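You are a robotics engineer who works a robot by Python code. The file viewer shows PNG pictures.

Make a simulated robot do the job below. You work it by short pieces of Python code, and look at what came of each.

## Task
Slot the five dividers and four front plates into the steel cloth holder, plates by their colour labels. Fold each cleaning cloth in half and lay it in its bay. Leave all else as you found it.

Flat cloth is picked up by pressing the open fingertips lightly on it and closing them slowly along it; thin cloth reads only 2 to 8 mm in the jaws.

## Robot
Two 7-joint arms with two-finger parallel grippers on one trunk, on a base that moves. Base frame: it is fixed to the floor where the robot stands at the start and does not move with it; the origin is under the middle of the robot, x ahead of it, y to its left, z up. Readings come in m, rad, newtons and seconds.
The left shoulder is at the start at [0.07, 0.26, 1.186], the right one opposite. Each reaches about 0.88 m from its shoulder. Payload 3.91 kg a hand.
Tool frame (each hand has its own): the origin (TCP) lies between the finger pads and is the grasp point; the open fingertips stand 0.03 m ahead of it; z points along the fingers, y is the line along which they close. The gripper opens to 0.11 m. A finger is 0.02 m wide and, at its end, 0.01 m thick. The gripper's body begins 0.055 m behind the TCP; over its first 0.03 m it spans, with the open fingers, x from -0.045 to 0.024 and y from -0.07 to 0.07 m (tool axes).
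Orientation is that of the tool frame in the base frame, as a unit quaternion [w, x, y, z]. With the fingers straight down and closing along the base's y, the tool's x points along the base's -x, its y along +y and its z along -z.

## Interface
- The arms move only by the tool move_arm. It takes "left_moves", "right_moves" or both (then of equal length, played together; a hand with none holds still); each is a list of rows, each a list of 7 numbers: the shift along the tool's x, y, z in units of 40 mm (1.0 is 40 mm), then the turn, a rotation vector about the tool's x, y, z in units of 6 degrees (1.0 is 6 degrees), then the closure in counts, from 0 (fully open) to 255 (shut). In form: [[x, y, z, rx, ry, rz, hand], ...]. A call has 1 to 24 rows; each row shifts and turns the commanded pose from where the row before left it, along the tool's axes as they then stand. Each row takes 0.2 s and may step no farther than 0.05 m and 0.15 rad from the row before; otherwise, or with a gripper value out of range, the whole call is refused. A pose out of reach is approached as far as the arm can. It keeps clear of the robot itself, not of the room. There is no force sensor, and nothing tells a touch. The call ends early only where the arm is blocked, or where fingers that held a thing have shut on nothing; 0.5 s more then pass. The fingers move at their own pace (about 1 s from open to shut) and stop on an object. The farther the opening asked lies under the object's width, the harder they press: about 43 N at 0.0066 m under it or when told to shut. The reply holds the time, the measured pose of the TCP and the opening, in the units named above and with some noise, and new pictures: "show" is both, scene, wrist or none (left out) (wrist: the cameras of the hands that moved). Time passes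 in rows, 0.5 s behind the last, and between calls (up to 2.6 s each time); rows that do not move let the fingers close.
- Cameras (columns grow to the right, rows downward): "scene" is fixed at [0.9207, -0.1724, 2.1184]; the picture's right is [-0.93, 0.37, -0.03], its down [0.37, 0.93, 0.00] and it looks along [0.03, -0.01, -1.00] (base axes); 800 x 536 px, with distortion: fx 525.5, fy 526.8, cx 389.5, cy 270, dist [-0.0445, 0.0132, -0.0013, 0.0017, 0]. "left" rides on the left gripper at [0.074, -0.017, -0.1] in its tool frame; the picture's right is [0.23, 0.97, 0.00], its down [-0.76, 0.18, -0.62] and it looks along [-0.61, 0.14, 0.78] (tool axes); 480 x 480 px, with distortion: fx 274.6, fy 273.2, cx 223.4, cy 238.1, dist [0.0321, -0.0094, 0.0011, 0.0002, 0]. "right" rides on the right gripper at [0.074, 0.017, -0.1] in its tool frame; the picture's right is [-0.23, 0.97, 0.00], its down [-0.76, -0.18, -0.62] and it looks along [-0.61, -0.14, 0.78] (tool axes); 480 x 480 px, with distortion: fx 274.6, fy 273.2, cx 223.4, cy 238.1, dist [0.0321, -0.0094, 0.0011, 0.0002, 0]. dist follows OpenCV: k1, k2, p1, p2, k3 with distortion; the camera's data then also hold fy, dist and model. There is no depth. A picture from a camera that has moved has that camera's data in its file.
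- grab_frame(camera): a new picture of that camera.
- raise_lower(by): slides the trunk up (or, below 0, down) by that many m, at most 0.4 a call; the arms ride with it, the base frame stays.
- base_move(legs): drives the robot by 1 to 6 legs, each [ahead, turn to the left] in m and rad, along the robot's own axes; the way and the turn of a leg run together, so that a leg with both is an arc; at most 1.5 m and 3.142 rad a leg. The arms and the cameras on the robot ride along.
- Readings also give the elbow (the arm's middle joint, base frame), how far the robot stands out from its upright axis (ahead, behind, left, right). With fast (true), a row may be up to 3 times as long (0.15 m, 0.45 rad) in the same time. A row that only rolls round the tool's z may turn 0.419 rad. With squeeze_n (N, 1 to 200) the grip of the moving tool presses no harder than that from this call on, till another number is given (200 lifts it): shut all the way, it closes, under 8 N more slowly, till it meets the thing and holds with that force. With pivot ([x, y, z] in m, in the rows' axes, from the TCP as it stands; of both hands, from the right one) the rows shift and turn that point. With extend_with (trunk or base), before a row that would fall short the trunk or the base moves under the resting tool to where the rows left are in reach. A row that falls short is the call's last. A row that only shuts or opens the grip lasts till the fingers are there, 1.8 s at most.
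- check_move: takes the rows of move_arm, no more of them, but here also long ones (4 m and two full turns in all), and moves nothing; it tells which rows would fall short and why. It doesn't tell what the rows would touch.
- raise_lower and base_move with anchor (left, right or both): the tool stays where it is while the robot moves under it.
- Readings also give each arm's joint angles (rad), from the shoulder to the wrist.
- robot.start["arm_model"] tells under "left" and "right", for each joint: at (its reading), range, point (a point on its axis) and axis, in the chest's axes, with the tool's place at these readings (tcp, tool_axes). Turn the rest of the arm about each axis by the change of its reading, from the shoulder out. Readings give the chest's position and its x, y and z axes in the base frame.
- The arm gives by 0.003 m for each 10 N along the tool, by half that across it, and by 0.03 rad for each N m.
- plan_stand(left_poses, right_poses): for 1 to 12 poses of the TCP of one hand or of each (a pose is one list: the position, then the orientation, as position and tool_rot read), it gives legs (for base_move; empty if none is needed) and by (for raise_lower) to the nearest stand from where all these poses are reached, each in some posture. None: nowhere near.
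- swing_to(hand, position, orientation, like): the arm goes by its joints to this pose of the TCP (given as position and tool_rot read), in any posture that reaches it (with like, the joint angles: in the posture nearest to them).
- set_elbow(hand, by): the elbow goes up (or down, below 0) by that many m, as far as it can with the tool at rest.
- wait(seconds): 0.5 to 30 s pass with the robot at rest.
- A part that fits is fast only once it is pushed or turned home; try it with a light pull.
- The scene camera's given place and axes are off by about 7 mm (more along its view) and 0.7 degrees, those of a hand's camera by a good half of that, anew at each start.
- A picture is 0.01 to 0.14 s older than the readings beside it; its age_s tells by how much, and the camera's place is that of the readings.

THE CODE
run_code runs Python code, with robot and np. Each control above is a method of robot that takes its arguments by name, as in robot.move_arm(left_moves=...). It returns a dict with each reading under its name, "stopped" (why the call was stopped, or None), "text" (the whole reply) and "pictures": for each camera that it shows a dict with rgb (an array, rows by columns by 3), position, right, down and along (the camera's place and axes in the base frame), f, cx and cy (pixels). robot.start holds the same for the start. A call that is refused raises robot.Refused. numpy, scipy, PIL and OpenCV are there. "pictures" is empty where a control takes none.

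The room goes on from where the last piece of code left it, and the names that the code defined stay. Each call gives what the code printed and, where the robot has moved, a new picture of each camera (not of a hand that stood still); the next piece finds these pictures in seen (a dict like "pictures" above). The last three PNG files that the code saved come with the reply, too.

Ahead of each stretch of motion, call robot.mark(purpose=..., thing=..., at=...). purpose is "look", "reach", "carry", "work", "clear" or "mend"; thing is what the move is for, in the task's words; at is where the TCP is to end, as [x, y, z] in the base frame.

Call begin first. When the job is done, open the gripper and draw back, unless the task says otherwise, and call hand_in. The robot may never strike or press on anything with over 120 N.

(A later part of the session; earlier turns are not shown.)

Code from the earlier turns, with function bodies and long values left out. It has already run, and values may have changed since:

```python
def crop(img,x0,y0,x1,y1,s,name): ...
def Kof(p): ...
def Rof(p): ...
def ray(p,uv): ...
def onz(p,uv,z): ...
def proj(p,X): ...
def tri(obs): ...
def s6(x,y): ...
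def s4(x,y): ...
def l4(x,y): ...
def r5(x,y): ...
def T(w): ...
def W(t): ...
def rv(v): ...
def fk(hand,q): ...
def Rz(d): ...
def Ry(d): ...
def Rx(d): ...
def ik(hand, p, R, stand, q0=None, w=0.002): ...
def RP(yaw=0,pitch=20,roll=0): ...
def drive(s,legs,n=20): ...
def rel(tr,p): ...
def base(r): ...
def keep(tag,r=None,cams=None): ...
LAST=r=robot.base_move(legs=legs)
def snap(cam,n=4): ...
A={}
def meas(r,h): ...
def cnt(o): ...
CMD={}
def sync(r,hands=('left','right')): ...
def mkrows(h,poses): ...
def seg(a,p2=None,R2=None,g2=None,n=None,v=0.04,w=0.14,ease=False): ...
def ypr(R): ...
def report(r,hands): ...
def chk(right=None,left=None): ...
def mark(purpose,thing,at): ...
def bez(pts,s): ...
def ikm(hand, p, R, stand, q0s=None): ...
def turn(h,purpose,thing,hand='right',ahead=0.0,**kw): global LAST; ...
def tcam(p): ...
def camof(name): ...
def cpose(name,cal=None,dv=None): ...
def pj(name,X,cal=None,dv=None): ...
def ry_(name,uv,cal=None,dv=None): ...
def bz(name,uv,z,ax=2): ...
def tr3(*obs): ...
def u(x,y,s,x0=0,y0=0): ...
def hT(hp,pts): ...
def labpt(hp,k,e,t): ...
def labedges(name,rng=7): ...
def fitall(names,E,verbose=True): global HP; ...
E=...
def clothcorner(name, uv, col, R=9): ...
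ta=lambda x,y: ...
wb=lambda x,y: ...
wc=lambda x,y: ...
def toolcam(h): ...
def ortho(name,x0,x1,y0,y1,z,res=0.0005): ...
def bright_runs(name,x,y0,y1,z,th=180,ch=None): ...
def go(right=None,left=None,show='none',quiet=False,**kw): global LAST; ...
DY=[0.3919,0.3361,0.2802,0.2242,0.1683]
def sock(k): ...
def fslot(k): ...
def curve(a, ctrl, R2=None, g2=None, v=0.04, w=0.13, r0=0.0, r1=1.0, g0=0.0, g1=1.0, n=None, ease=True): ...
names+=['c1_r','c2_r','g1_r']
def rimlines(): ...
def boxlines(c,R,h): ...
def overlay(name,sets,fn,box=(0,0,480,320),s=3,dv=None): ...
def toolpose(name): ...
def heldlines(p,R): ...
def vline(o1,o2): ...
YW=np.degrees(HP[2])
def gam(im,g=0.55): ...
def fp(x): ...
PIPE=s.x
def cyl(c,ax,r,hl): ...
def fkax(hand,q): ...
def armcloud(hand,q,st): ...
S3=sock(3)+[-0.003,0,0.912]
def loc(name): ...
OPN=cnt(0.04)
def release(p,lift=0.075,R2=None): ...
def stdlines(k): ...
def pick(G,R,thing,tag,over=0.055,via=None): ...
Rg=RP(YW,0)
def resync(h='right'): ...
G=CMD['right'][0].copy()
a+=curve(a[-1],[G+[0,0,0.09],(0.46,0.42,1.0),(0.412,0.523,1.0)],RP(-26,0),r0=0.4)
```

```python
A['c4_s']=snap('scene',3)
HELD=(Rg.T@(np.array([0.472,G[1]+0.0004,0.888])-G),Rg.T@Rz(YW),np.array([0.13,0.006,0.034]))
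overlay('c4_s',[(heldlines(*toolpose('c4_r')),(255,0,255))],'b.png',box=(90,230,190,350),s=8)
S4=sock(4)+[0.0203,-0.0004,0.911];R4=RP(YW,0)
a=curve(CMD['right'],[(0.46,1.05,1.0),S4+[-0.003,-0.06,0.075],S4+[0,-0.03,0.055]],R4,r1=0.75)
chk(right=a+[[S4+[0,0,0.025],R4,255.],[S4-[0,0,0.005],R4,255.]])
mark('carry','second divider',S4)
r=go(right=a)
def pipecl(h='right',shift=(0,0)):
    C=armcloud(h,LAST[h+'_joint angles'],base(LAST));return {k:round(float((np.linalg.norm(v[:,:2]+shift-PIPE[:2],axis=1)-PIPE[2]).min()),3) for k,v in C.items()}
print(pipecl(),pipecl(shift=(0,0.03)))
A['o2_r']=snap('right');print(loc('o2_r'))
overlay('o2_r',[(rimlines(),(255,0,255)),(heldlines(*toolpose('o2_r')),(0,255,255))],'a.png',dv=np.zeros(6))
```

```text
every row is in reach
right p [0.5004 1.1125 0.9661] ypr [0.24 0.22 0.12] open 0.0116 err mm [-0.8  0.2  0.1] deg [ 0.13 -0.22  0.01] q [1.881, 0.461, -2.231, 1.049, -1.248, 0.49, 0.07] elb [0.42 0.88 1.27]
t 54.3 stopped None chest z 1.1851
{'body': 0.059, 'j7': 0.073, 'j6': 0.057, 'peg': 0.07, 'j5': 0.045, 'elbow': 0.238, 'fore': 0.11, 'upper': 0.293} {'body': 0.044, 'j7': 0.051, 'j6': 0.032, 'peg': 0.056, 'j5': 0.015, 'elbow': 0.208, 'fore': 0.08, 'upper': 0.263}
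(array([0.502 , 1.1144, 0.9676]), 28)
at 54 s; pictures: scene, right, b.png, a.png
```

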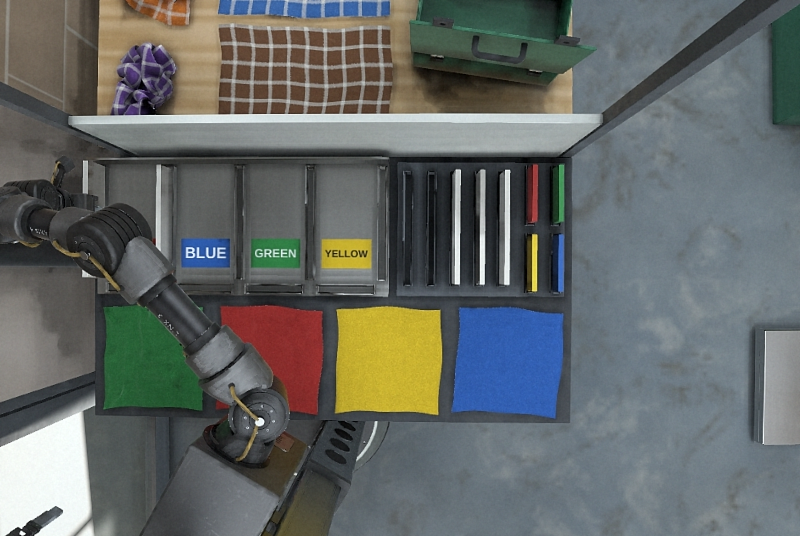

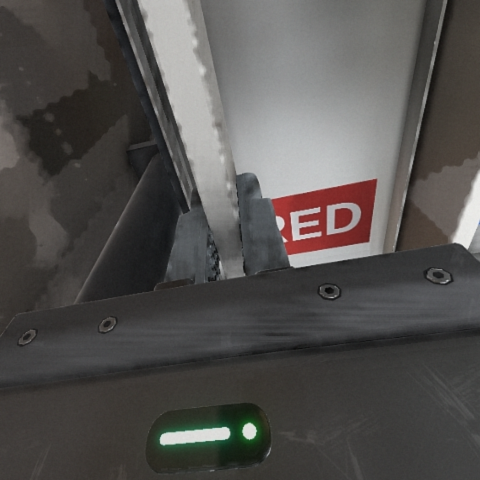

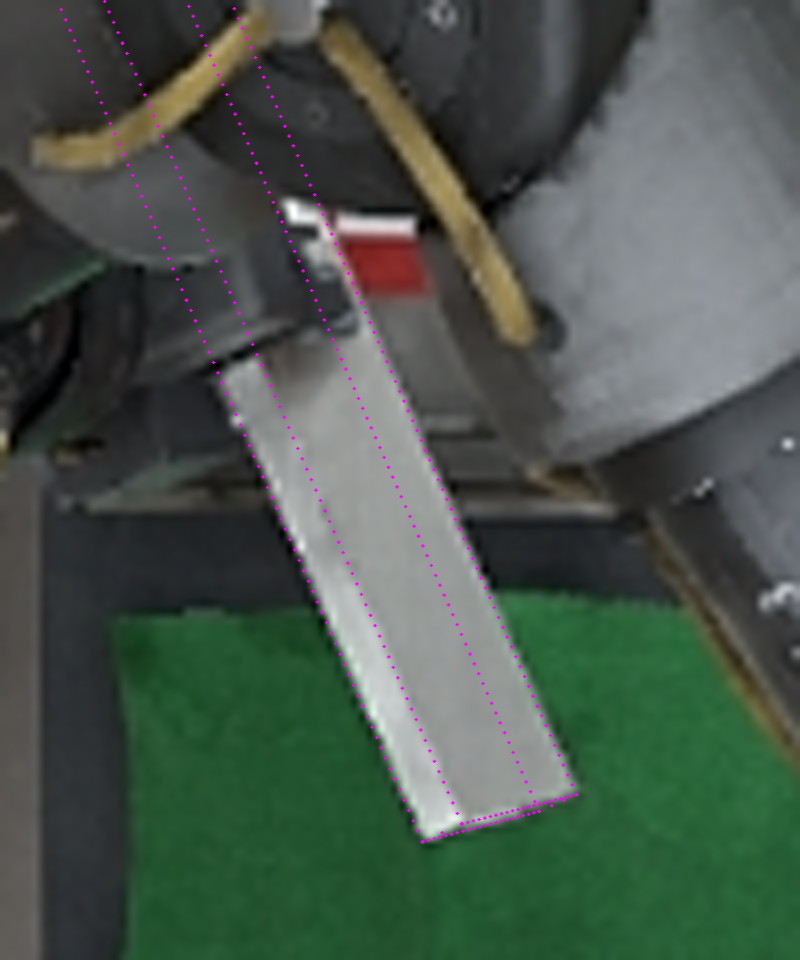

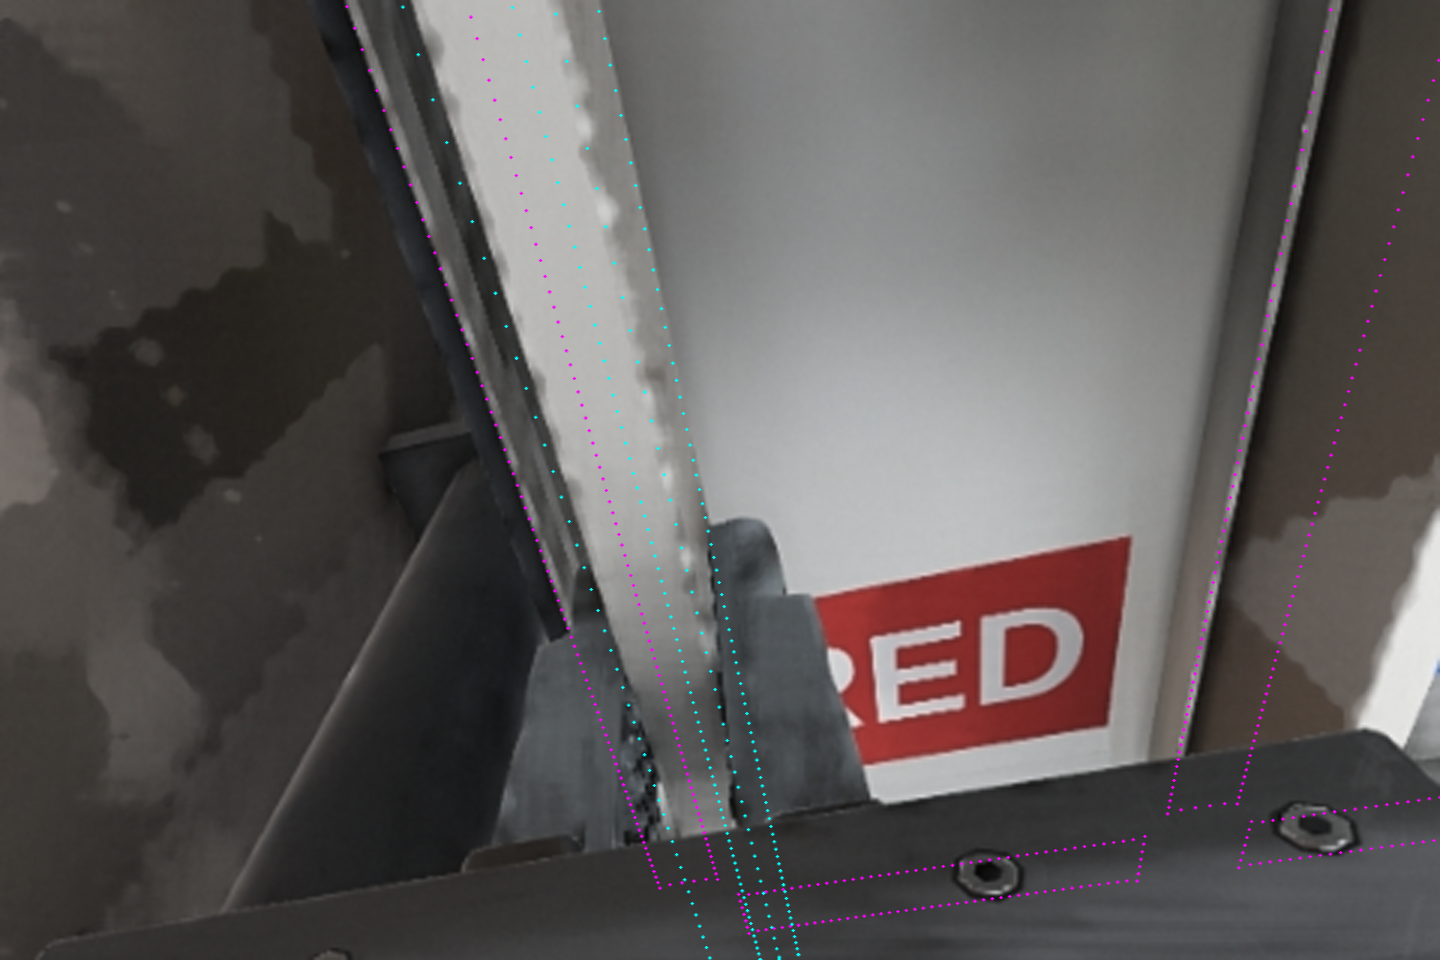

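```python
S4=sock(4)+[0.0203,-0.0007,0.911]
a=curve(CMD['right'],[S4+[0,0,0.05],S4+[0,0,0.026]],v=0.018)
a+=seg(a[-1],S4+[0,0,0.022],n=1)+seg([S4+[0,0,0.022],R4,255.],S4-[0,0,0.005],n=4)
r=go(right=a);print(pipecl())
A['i5_r']=snap('right');print(loc('i5_r'))
overlay('i5_r',[(rimlines(),(255,0,255)),(stdlines(4),(0,255,255))],'a.png',dv=np.zeros(6))
```

```text
right p [0.5011 1.1417 0.9109] ypr [0.24 0.06 0.09] open 0.0116 err mm [-0.  -0.3  4.9] deg [ 0.09 -0.06  0.01] q [1.737, 0.342, -2.278, 0.812, -1.175, 0.552, 0.019] elb [0.39 0.92 1.23]
t 56.3 stopped None chest z 1.1854
{'body': 0.044, 'j7': 0.052, 'j6': 0.033, 'peg': 0.059, 'j5': 0.012, 'elbow': 0.196, 'fore': 0.071, 'upper': 0.268}
(array([0.5013, 1.1426, 0.9101]), 18)
at 56 s; pictures: scene, right, a.png
```

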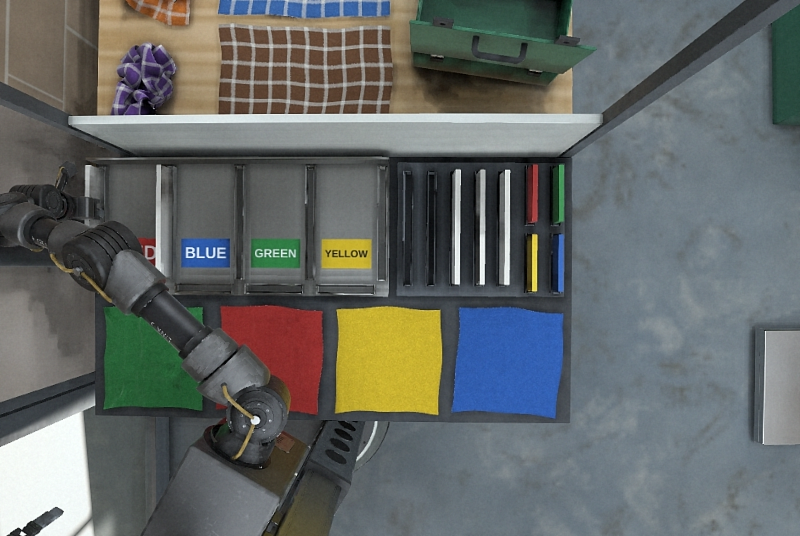

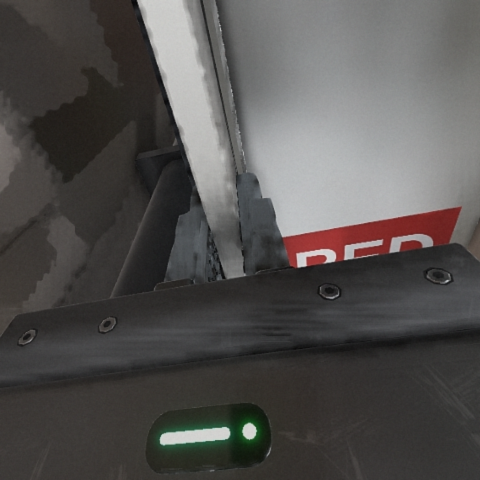

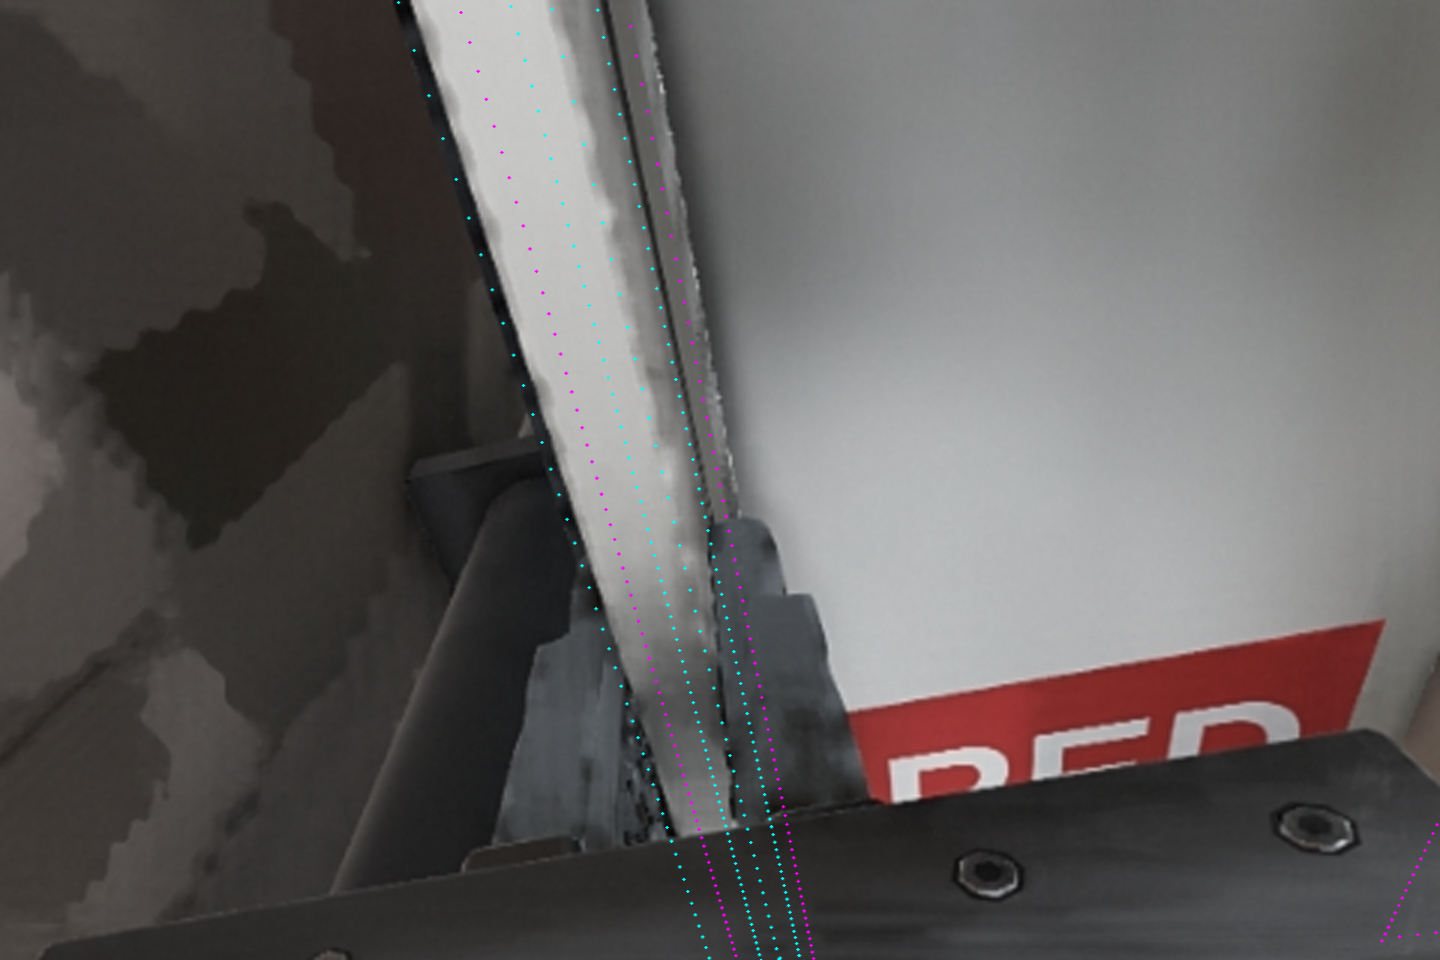

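```python
b=base(LAST)
lst=[('d5',(0.469,0.168,0.912),0,20),('d5h',(0.469,0.168,1.0),0,20),('g3',(0.479,0.798,0.912),0,20),('g3h',(0.479,0.798,1.0),0,20),('green',(0.53,0.043,0.906),0,28),('greenh',(0.53,0.043,0.99),0,28),('blue',(0.39,0.043,0.99),0,20),('fr',(0.325,1.033,0.906),90,28),('frh',(0.325,1.033,0.99),90,28),('fb',(0.325,0.88,0.99),90,20),('fy',(0.325,0.536,0.99),90,20)]
for h in(8,12,16):
    print(h)
    for nm,p,y,pit in lst:
        q,e,m=ikm('right',p,RP(y,pit),(b[0],b[1],h,1.185),[[1.9,0.8,-1.9,1.6,-1.0,0.2,0]]);print(' ',nm,q.round(2),round(e,4),round(m,2))
mark('clear','second divider',(0.43,1.03,1.0))
a=[[S4.copy(),R4,255.],[S4.copy(),R4,OPN]];a+=seg(a[-1],S4+[0,0,0.045],n=2)
a+=curve(a[-1],[S4+[0,0,0.08],(0.48,1.07,1.0),(0.43,1.03,1.0)],RP(20,12),r0=0.35)
chk(right=a)
r=go(right=a)
```

```text
8
  d5 [ 1.88  1.28 -2.11  1.43 -1.01  0.02 -1.26] 0.0 0.22
  d5h [ 2.19  1.25 -2.22  1.44 -1.2   0.09 -1.26] 0.0 0.25
  g3 [ 1.79 -0.11 -2.09  1.31 -1.1   0.    0.01] 0.0 0.3
  g3h [ 2.   -0.11 -2.11  1.36 -1.09  0.18  0.04] 0.0 0.29
  green [ 1.69  1.12 -2.17  0.74 -0.72  0.44 -1.54] 0.0 0.24
  greenh [ 1.92  1.11 -2.23  0.72 -0.94  0.44 -1.64] 0.0 0.22
  blue [ 2.38  1.48 -2.27  1.23 -1.34  0.08 -1.69] 0.0 0.02
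  fr [ 1.53 -0.34 -1.68  1.07 -0.98  0.02 -1.58] 0.0 0.06
  frh [ 1.75 -0.34 -1.72  1.15 -0.95  0.19 -1.41] 0.0 0.07
  fb [ 1.91 -0.01 -1.86  1.69 -0.89  0.19 -1.21] 0.0 0.39
  fy [ 2.04  0.91 -2.03  2.25 -0.98  0.21 -1.64] 0.0 0.27
12
  d5 [ 1.99  1.4  -2.18  1.47 -1.04 -0.01 -1.29] 0.0 0.1
  d5h [ 2.32  1.37 -2.28  1.47 -1.28  0.04 -1.29] 0.0 0.13
  g3 [ 1.82 -0.02 -2.12  1.42 -1.08 -0.02  0.08] 0.0 0.38
  g3h [ 2.02 -0.02 -2.14  1.46 -1.08  0.16  0.11] 0.0 0.38
  green [ 1.7   1.25 -2.11  0.78 -0.78  0.39 -1.61] 0.0 0.25
  greenh [ 1.98  1.23 -2.19  0.76 -1.01  0.37 -1.72] 0.0 0.26
  blue [ 2.7   1.5  -2.57  1.1  -1.42  0.08 -1.79] 0.0179 0.0
  fr [ 1.54 -0.24 -1.7   1.19 -0.96 -0.02 -1.5 ] 0.0 0.16
  frh [ 1.76 -0.24 -1.73  1.26 -0.94  0.15 -1.34] 0.0 0.16
  fb [ 1.93  0.06 -1.89  1.77 -0.87  0.16 -1.16] 0.0 0.47
  fy [ 2.09  1.01 -2.06  2.31 -1.    0.19 -1.62] 0.0 0.2
16
  d5 [ 2.4   1.5  -2.57  1.49 -1.08 -0.02 -1.31] 0.0036 0.0
  d5h [ 2.59  1.5  -2.43  1.48 -1.39 -0.03 -1.34] 0.0001 0.0
  g3 [ 1.84  0.07 -2.15  1.52 -1.08 -0.05  0.15] 0.0 0.38
  g3h [ 2.04  0.07 -2.16  1.56 -1.08  0.13  0.17] 0.0 0.38
  green [ 1.73  1.37 -2.09  0.82 -0.82  0.35 -1.66] 0.0 0.13
  greenh [ 2.08  1.35 -2.18  0.77 -1.08  0.29 -1.79] 0.0 0.15
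  blue [ 2.71  1.5  -2.57  0.87 -1.47  0.1  -1.96] 0.0397 0.0
  fr [ 1.56 -0.15 -1.73  1.3  -0.93 -0.04 -1.41] 0.0 0.25
  frh [ 1.78 -0.15 -1.76  1.36 -0.92  0.12 -1.26] 0.0 0.25
  fb [ 1.94  0.14 -1.92  1.85 -0.87  0.13 -1.1 ] 0.0 0.54
  fy [ 2.15  1.12 -2.11  2.37 -1.04  0.19 -1.6 ] 0.0 0.14
every row is in reach
right p [0.4291 1.0306 1.0002] ypr [20.04 12.01  0.02] open 0.0396 err mm [-0.9  0.6  0.2] deg [ 0.02 -0.    0.04] q [2.105, 0.674, -2.182, 1.857, -1.262, 0.119, 0.248] elb [0.45 0.8  1.33]
t 59.7 stopped None chest z 1.1846
at 60 s; pictures: scene, right
```

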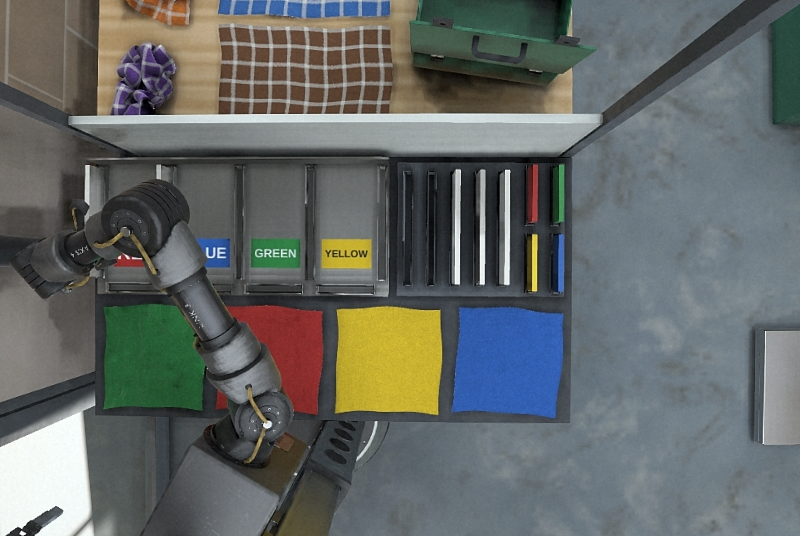

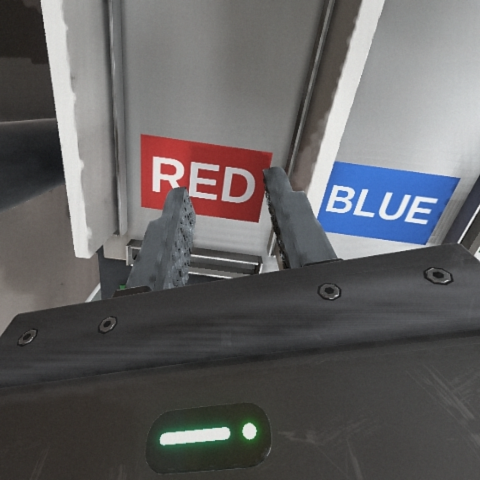

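```python
A['u2_r']=snap('right',2)
r=turn(4,'reach','third divider')
A['t3_r']=snap('right',3);print(loc('t3_r'))
def pick(G,R,thing,tag,over=0.055,via=None):
    mark('reach',thing,G);p=CMD['right'][0]
    top=G+[0,0,over]
    a=curve(CMD['right'],(via or [])+[np.r_[G[:2],max(p[2],top[2]+0.025)],top],R,OPN,r1=0.85,g1=0.6)
    a+=seg(a[-1],G+[0,0,0.02],n=2);a+=seg(a[-1],G,n=1)
    t=robot.check_move(right_moves=mkrows('right',a[::-2][::-1]))['text'];assert 'every row' in t,t
    go(right=a);A[tag+'p_r']=snap('right',2)
    r=go(right=seg(CMD['right'],g2=255.,n=1));A[tag+'g_r']=snap('right',2)
    assert 0.009<r['right_opening']<0.0135
    resync();return CMD['right'][0].copy()
def carry(G,S,R,thing,zc=1.0,via=None,r0=0.3,r1=0.8,hov=0.024):
    mark('carry',thing,S)
    a=seg(CMD['right'],G+[0,0,0.035],n=2)
    a+=curve(a[-1],[np.r_[G[:2],zc+0.02]]+(via or [])+[np.r_[S[:2],zc+0.02],S+[0,0,hov+0.012]],R,r0=r0,r1=r1)
    a+=seg(a[-1],S+[0,0,hov],n=1)
    t=robot.check_move(right_moves=mkrows('right',a[::-2][::-1]+[[S-[0,0,0.005],R,255.]]))['text'];assert 'every row' in t,t
    return go(right=a)
Rg=RP(YW,20)
G=pick(np.array([0.469,DY[2],0.912]),Rg,'third divider','d3')
HELD=(Rg.T@(np.array([0.472,G[1],0.888])-G),Rg.T@Rz(YW),np.array([0.13,0.006,0.034]))
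S=sock(2)+[G[0]-0.472,0,G[2]]
r=carry(G,S,Rg,'third divider',zc=0.98)
A['o3_r']=snap('right',3);print(loc('o3_r'))
overlay('o3_r',[(rimlines(),(255,0,255)),(heldlines(*toolpose('o3_r')),(0,255,255))],'a.png',dv=np.zeros(6))
```

```text
base [-0.1359  0.7229  3.3357  1.1846] None []
left p [0.1822 0.9647 1.13  ] ypr [-176.65   -0.      0.  ] open 0.11 err mm [0. 0. 0.] deg [0. 0. 0.] q [2.616, 0.606, -2.032, 2.473, -1.007, 0.66, -2.854] elb [0.08 1.19 1.46]
right p [0.4261 0.4089 1.    ] ypr [-37.58  11.92   0.06] open 0.0396 err mm [0. 0. 0.] deg [0. 0. 0.] q [2.103, 0.674, -2.18, 1.855, -1.262, 0.119, 0.246] elb [0.24 0.27 1.33]
t 62.8 stopped None chest z 1.1846
(array([0.4262, 0.4091, 0.9992]), 21)
right p [0.4693 0.2787 0.9116] ypr [ 0.3  20.15 -0.08] open 0.0396 err mm [ 0.3 -1.5 -0.4] deg [-0.08 -0.15  0.08] q [1.854, 1.025, -2.115, 1.641, -0.984, -0.091, -0.918] elb [0.18 0.17 1.23]
t 66.1 stopped None chest z 1.1846
right p [0.4695 0.2793 0.9115] ypr [ 0.3  20.15 -0.08] open 0.0116 err mm [ 0.5 -0.9 -0.5] deg [-0.08 -0.15  0.08] q [1.854, 1.025, -2.115, 1.639, -0.983, -0.091, -0.918] elb [0.18 0.17 1.23]
t 66.9 stopped None chest z 1.1846
right p [0.4807 0.7981 0.9369] ypr [ 0.23 19.97  0.06] open 0.0116 err mm [1.  0.  1.4] deg [0.06 0.03 0.01] q [1.768, -0.187, -1.95, 1.161, -1.21, -0.005, -0.143] elb [0.3  0.59 1.25]
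t 70.8 stopped None chest z 1.1843
(array([0.4806, 0.7987, 0.9366]), 31)
at 71 s; pictures: scene, right, left, a.png
```

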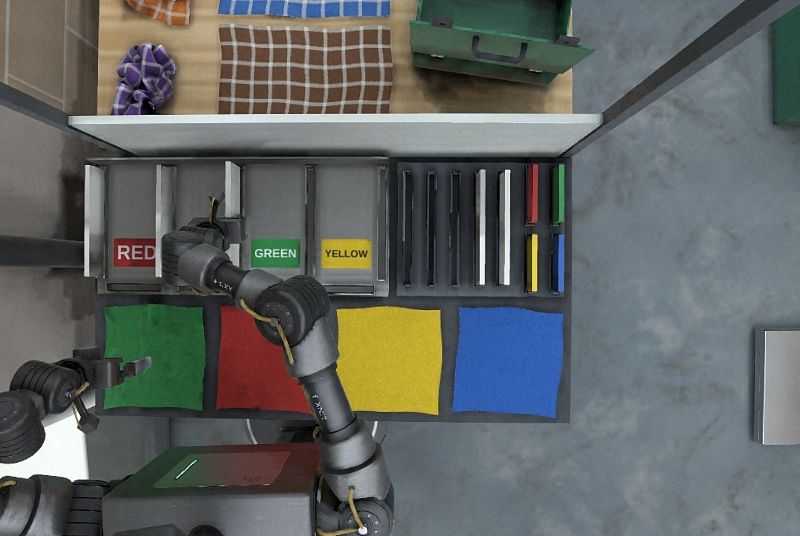

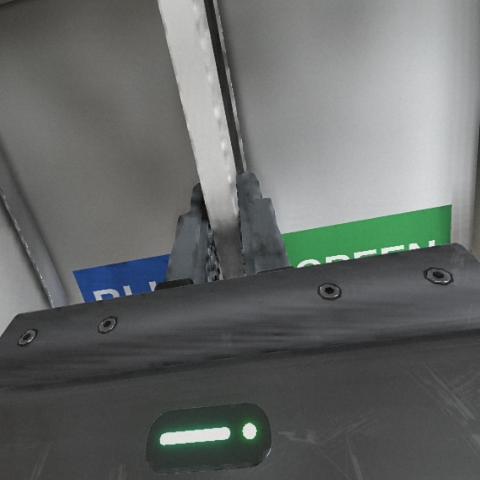

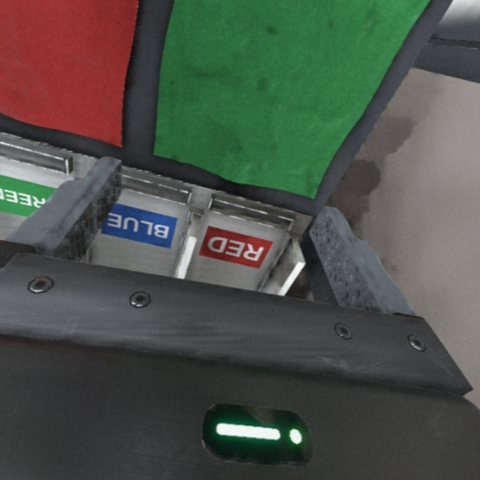

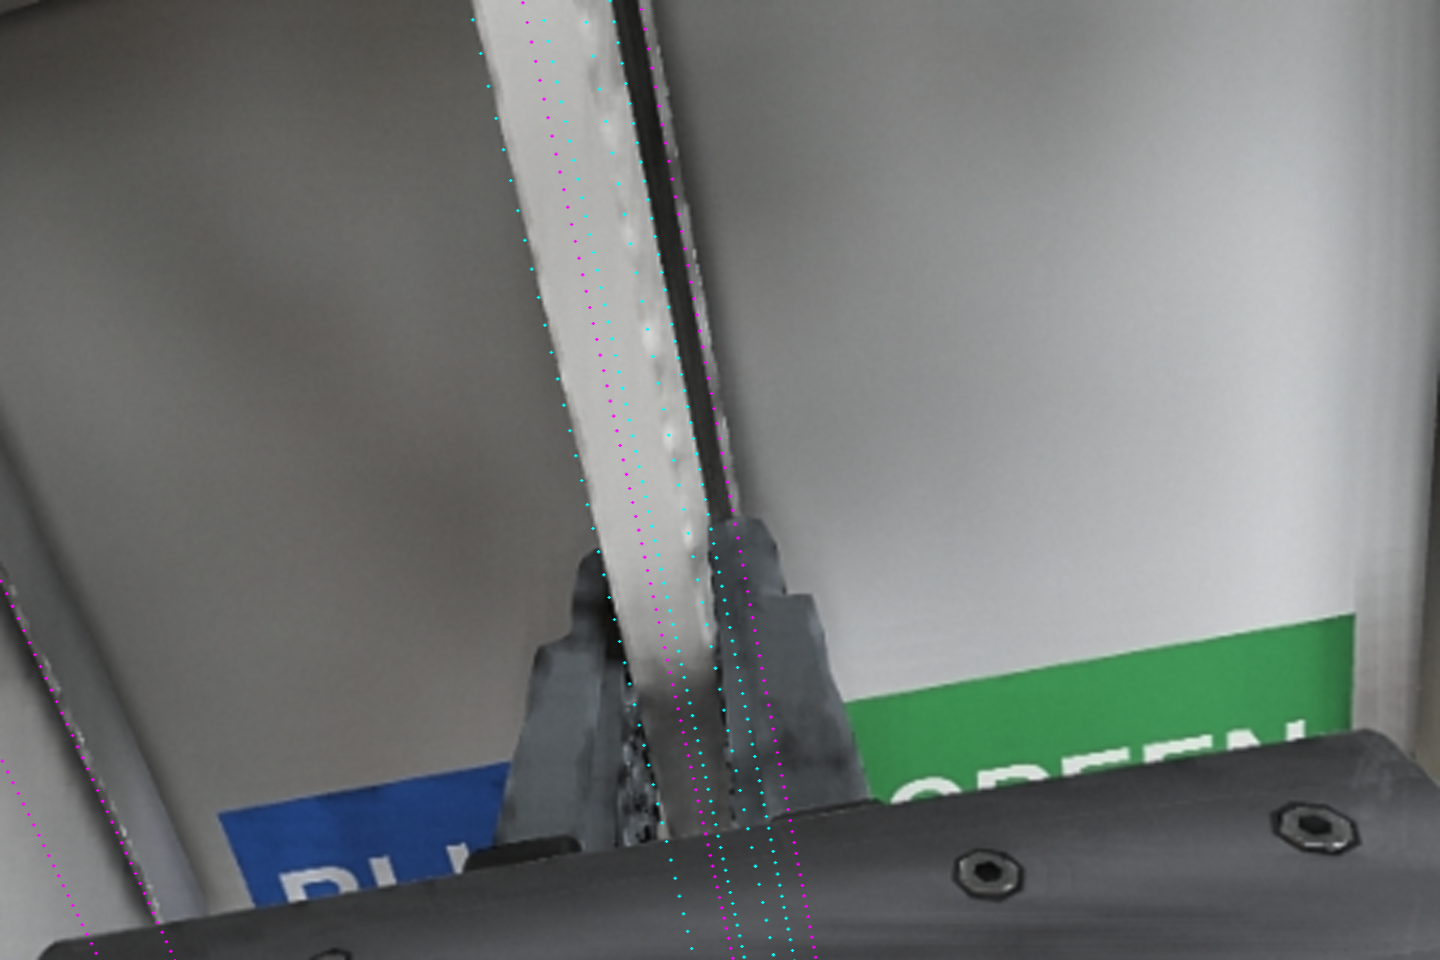

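```python
def insert(S,thing,tag,press=0.005):
    p,R=meas(LAST,'right');CMD['right'][0][:2]+=0.7*(p-CMD['right'][0])[:2]
    a=seg(CMD['right'],S+[0,0,0.016],n=1);a+=seg(a[-1],S-[0,0,press],n=3)
    r=go(right=a);p,R=meas(r,'right');A[tag+'_r']=snap('right',2)
    print('SEAT dz mm',round((p[2]-S[2])*1e3,1))
    assert abs(p[2]-S[2])<0.0013
    return p
def letgo(S,thing,up=0.05):
    R=CMD['right'][1];mark('clear',thing,S+[0,0,up])
    a=[[S.copy(),R,255.],[S.copy(),R,OPN]];a+=seg(a[-1],S+[0,0,up],n=2)
    return go(right=a,quiet=True)
insert(S,'third divider','i6');letgo(S,'third divider')
G=pick(np.array([0.469,DY[3],0.912]),Rg,'fourth divider','d4',via=[S+[0,-0.02,0.085]])
HELD=(Rg.T@(np.array([0.472,G[1],0.888])-G),Rg.T@Rz(YW),np.array([0.13,0.006,0.034]))
S=sock(1)+[G[0]-0.472,0,G[2]]
r=carry(G,S,Rg,'fourth divider',zc=0.98)
A['o4_r']=snap('right',3);print(loc('o4_r'))
overlay('o4_r',[(rimlines(),(255,0,255)),(heldlines(*toolpose('o4_r')),(0,255,255))],'a.png',dv=np.zeros(6),s=2)
```

```text
right p [0.4803 0.798  0.9115] ypr [ 0.24 20.13  0.09] open 0.0116 err mm [ 0.6 -0.   5. ] deg [ 0.09 -0.13  0.01] q [1.719, -0.194, -1.97, 1.143, -1.18, -0.038, -0.148] elb [0.31 0.59 1.23]
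t 72.0 stopped None chest z 1.1845
SEAT dz mm 0.0
right p [0.4679 0.2236 0.9125] ypr [ 0.17 19.8   0.04] open 0.0396 err mm [-1.1 -0.6  0.5] deg [ 0.04  0.2  -0.06] q [1.887, 1.086, -2.168, 1.532, -0.955, -0.009, -1.065] elb [0.16 0.16 1.23]
t 77.9 stopped None chest z 1.1843
right p [0.468  0.2236 0.9124] ypr [ 0.15 19.89 -0.02] open 0.0116 err mm [-1.  -0.6  0.4] deg [-0.02  0.11 -0.07] q [1.887, 1.086, -2.168, 1.532, -0.955, -0.009, -1.065] elb [0.16 0.16 1.23]
t 78.6 stopped None chest z 1.1843
right p [0.48   0.6265 0.9368] ypr [ 0.17 19.8   0.04] open 0.0116 err mm [1.1 0.8 0.4] deg [ 0.04  0.2  -0.06] q [1.808, 0.267, -1.962, 1.627, -1.173, -0.131, -0.164] elb [0.32 0.42 1.26]
t 81.9 stopped None chest z 1.1847
(array([0.4799, 0.627 , 0.9365]), 33)
at 82 s; pictures: scene, right, a.png
```

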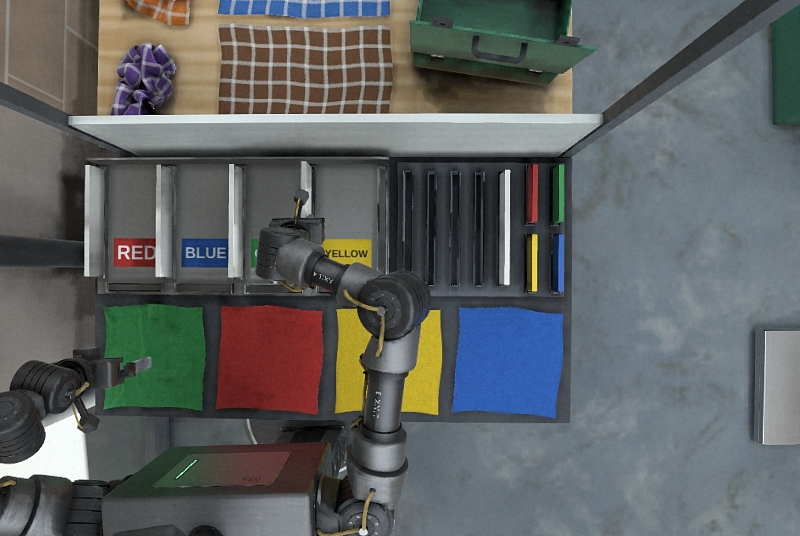

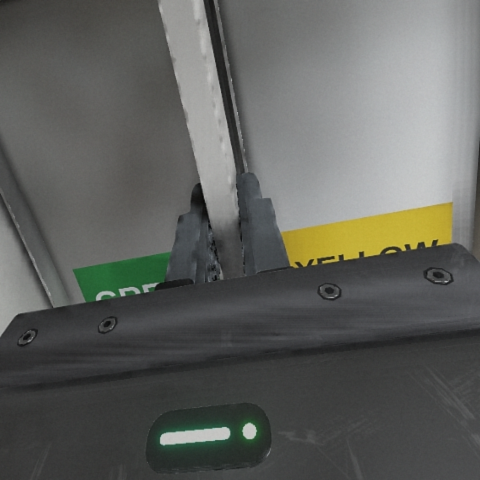

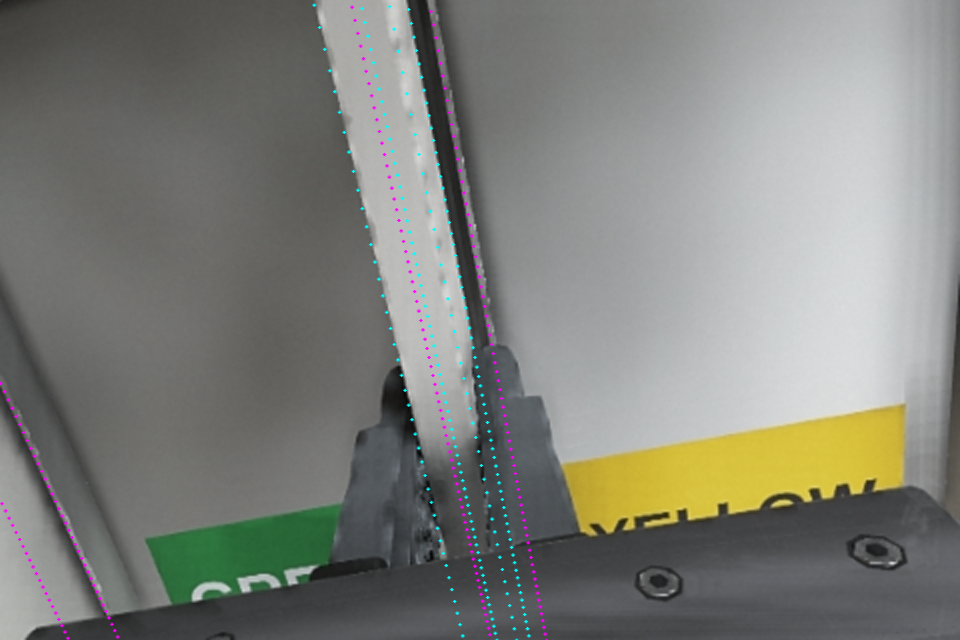

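```python
insert(S,'fourth divider','i7');letgo(S,'fourth divider')
G=pick(np.array([0.469,DY[4],0.912]),Rg,'fifth divider','d5',via=[S+[0,-0.02,0.085]])
HELD=(Rg.T@(np.array([0.472,G[1],0.888])-G),Rg.T@Rz(YW),np.array([0.13,0.006,0.034]))
S=sock(0)+[G[0]-0.472,0,G[2]]
r=carry(G,S,Rg,'fifth divider',zc=0.965)
A['o5_r']=snap('right',3);print(loc('o5_r'))
overlay('o5_r',[(rimlines(),(255,0,255)),(heldlines(*toolpose('o5_r')),(0,255,255))],'a.png',dv=np.zeros(6),s=2)
crop(A['d5p_r']['rgb'],0,0,480,320,3,'b.png')
```

```text
right p [0.4788 0.6258 0.9124] ypr [ 0.17 19.8   0.04] open 0.0116 err mm [-0.2  0.1  5. ] deg [ 0.04  0.2  -0.06] q [1.761, 0.265, -1.977, 1.613, -1.147, -0.173, -0.173] elb [0.32 0.42 1.24]
t 83.2 stopped None chest z 1.1849
SEAT dz mm 0.0
right p [0.4685 0.1688 0.9122] ypr [ 0.07 19.81  0.06] open 0.0396 err mm [-0.5  0.5  0.2] deg [ 0.06  0.19 -0.16] q [1.878, 1.124, -2.176, 1.386, -0.942, 0.077, -1.22] elb [0.15 0.15 1.22]
t 88.4 stopped None chest z 1.1844
right p [0.4686 0.1687 0.9121] ypr [ 0.08 19.97  0.09] open 0.0116 err mm [-0.4  0.4  0.1] deg [ 0.09  0.04 -0.15] q [1.878, 1.124, -2.176, 1.384, -0.942, 0.077, -1.22] elb [0.15 0.15 1.22]
t 89.1 stopped None chest z 1.1844
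right p [0.4796 0.4525 0.9362] ypr [ 0.07 19.81  0.06] open 0.0116 err mm [-0.6 -0.9  0.1] deg [ 0.06  0.19 -0.16] q [1.847, 0.684, -2.028, 1.763, -1.103, -0.154, -0.459] elb [0.26 0.27 1.26]
t 91.8 stopped None chest z 1.1851
(array([0.4796, 0.4528, 0.9361]), 15)
at 92 s; pictures: scene, right, a.png, b.png
```

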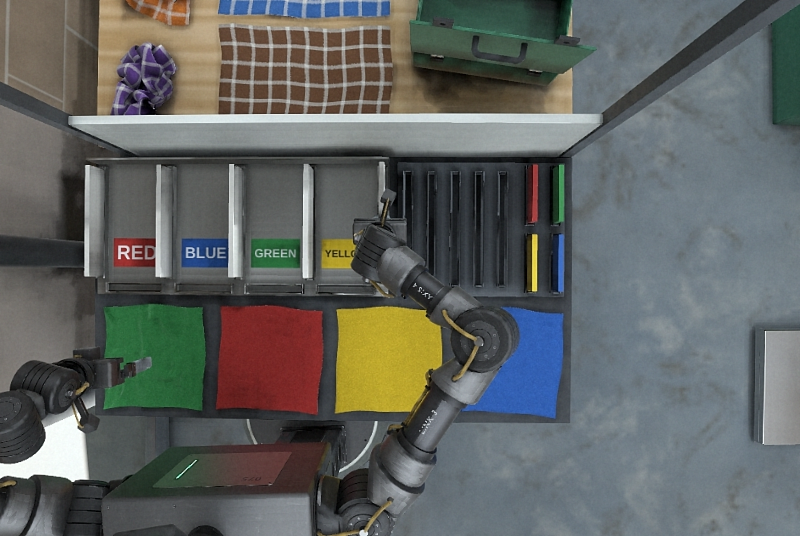

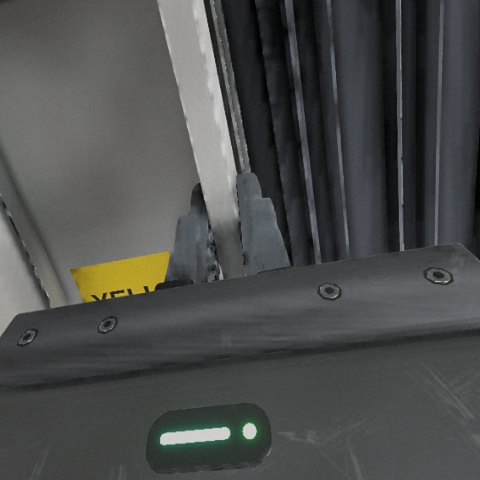

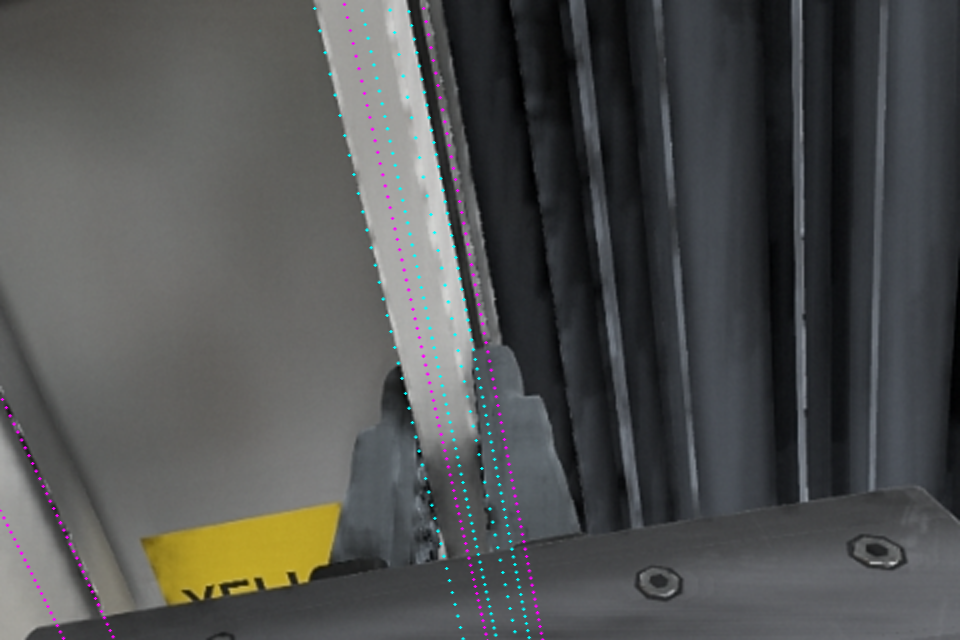

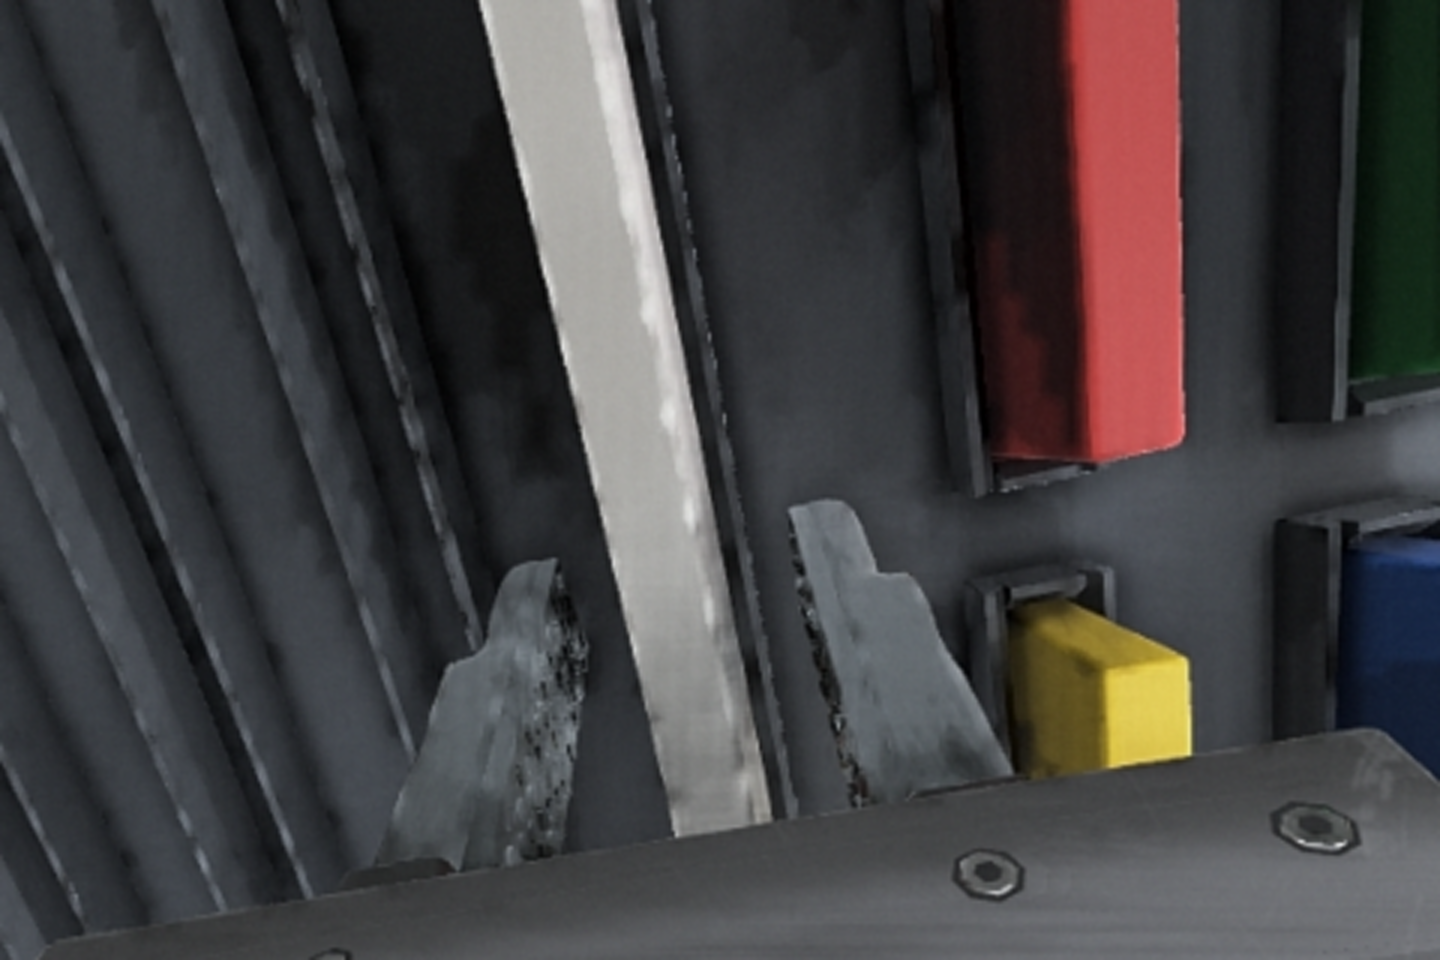

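```python
insert(S,'fifth divider','i8');letgo(S,'fifth divider')
XP=fitall(names,E,False)
for k in('gp1','gp2','bp1','bp2','yp2'): print(k,XP[k])
print('red front L,R',tr3(('d5p_r',u(1088,462,3)),('start_l',l4(128,470)))[0] if 0 else bz('d5p_r',[u(1088,462,3),u(1185,442,3)],0.908))
print('yellow back L,R',bz('d5p_r',[u(1106,671,3),u(1190,657,3)],0.908),tr3(('d5p_r',u(1106,671,3)),('start_l',l4(125,624))))
print('red front L',tr3(('d5p_r',u(1088,462,3)),('start_l',l4(22,576))))
PL={'yellow':(0.3927,0.1018),'blue':(0.3927,0.0422),'red':(0.5530,0.1024),'green':(0.5530,0.0428)}
def pll(): return sum([boxlines(np.array([*v,0.881]),Rz(YW),np.array([0.065,0.006,0.027])) for v in PL.values()],[])
overlay('d5p_r',[(pll(),(255,255,255))],'a.png',box=(280,0,480,280),s=4)
overlay('start_l',[(pll(),(255,255,255))],'b.png',box=(0,80,180,260),s=6)
overlay('start_r',[(pll(),(255,255,255))],'c.png',box=(190,190,390,290),s=6)
```

```text
right p [0.4805 0.4537 0.9121] ypr [ 0.15 19.89 -0.02] open 0.0116 err mm [0.3 0.3 5. ] deg [-0.02  0.11 -0.07] q [1.794, 0.677, -2.033, 1.742, -1.068, -0.192, -0.476] elb [0.27 0.27 1.24]
t 93.1 stopped None chest z 1.1853
SEAT dz mm 0.0
gp1 [0.488  0.0482 0.9079]
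gp2 [0.6187 0.0374 0.9091]
bp1 [0.4573 0.0485 0.9076]
bp2 [0.3283 0.0475 0.9079]
yp2 [0.3282 0.1073 0.9078]
red front L,R [[0.4879 0.1088 0.908 ]
 [0.4879 0.0965 0.908 ]]
yellow back L,R [[0.4574 0.1079 0.908 ]
 [0.4574 0.0963 0.908 ]] (array([0.4575, 0.108 , 0.9084]), [0.16, 0.06])
red front L (array([0.488 , 0.1088, 0.908 ]), [0.2, 0.07])
at 95 s; pictures: scene, right, a.png, b.png, c.png
```

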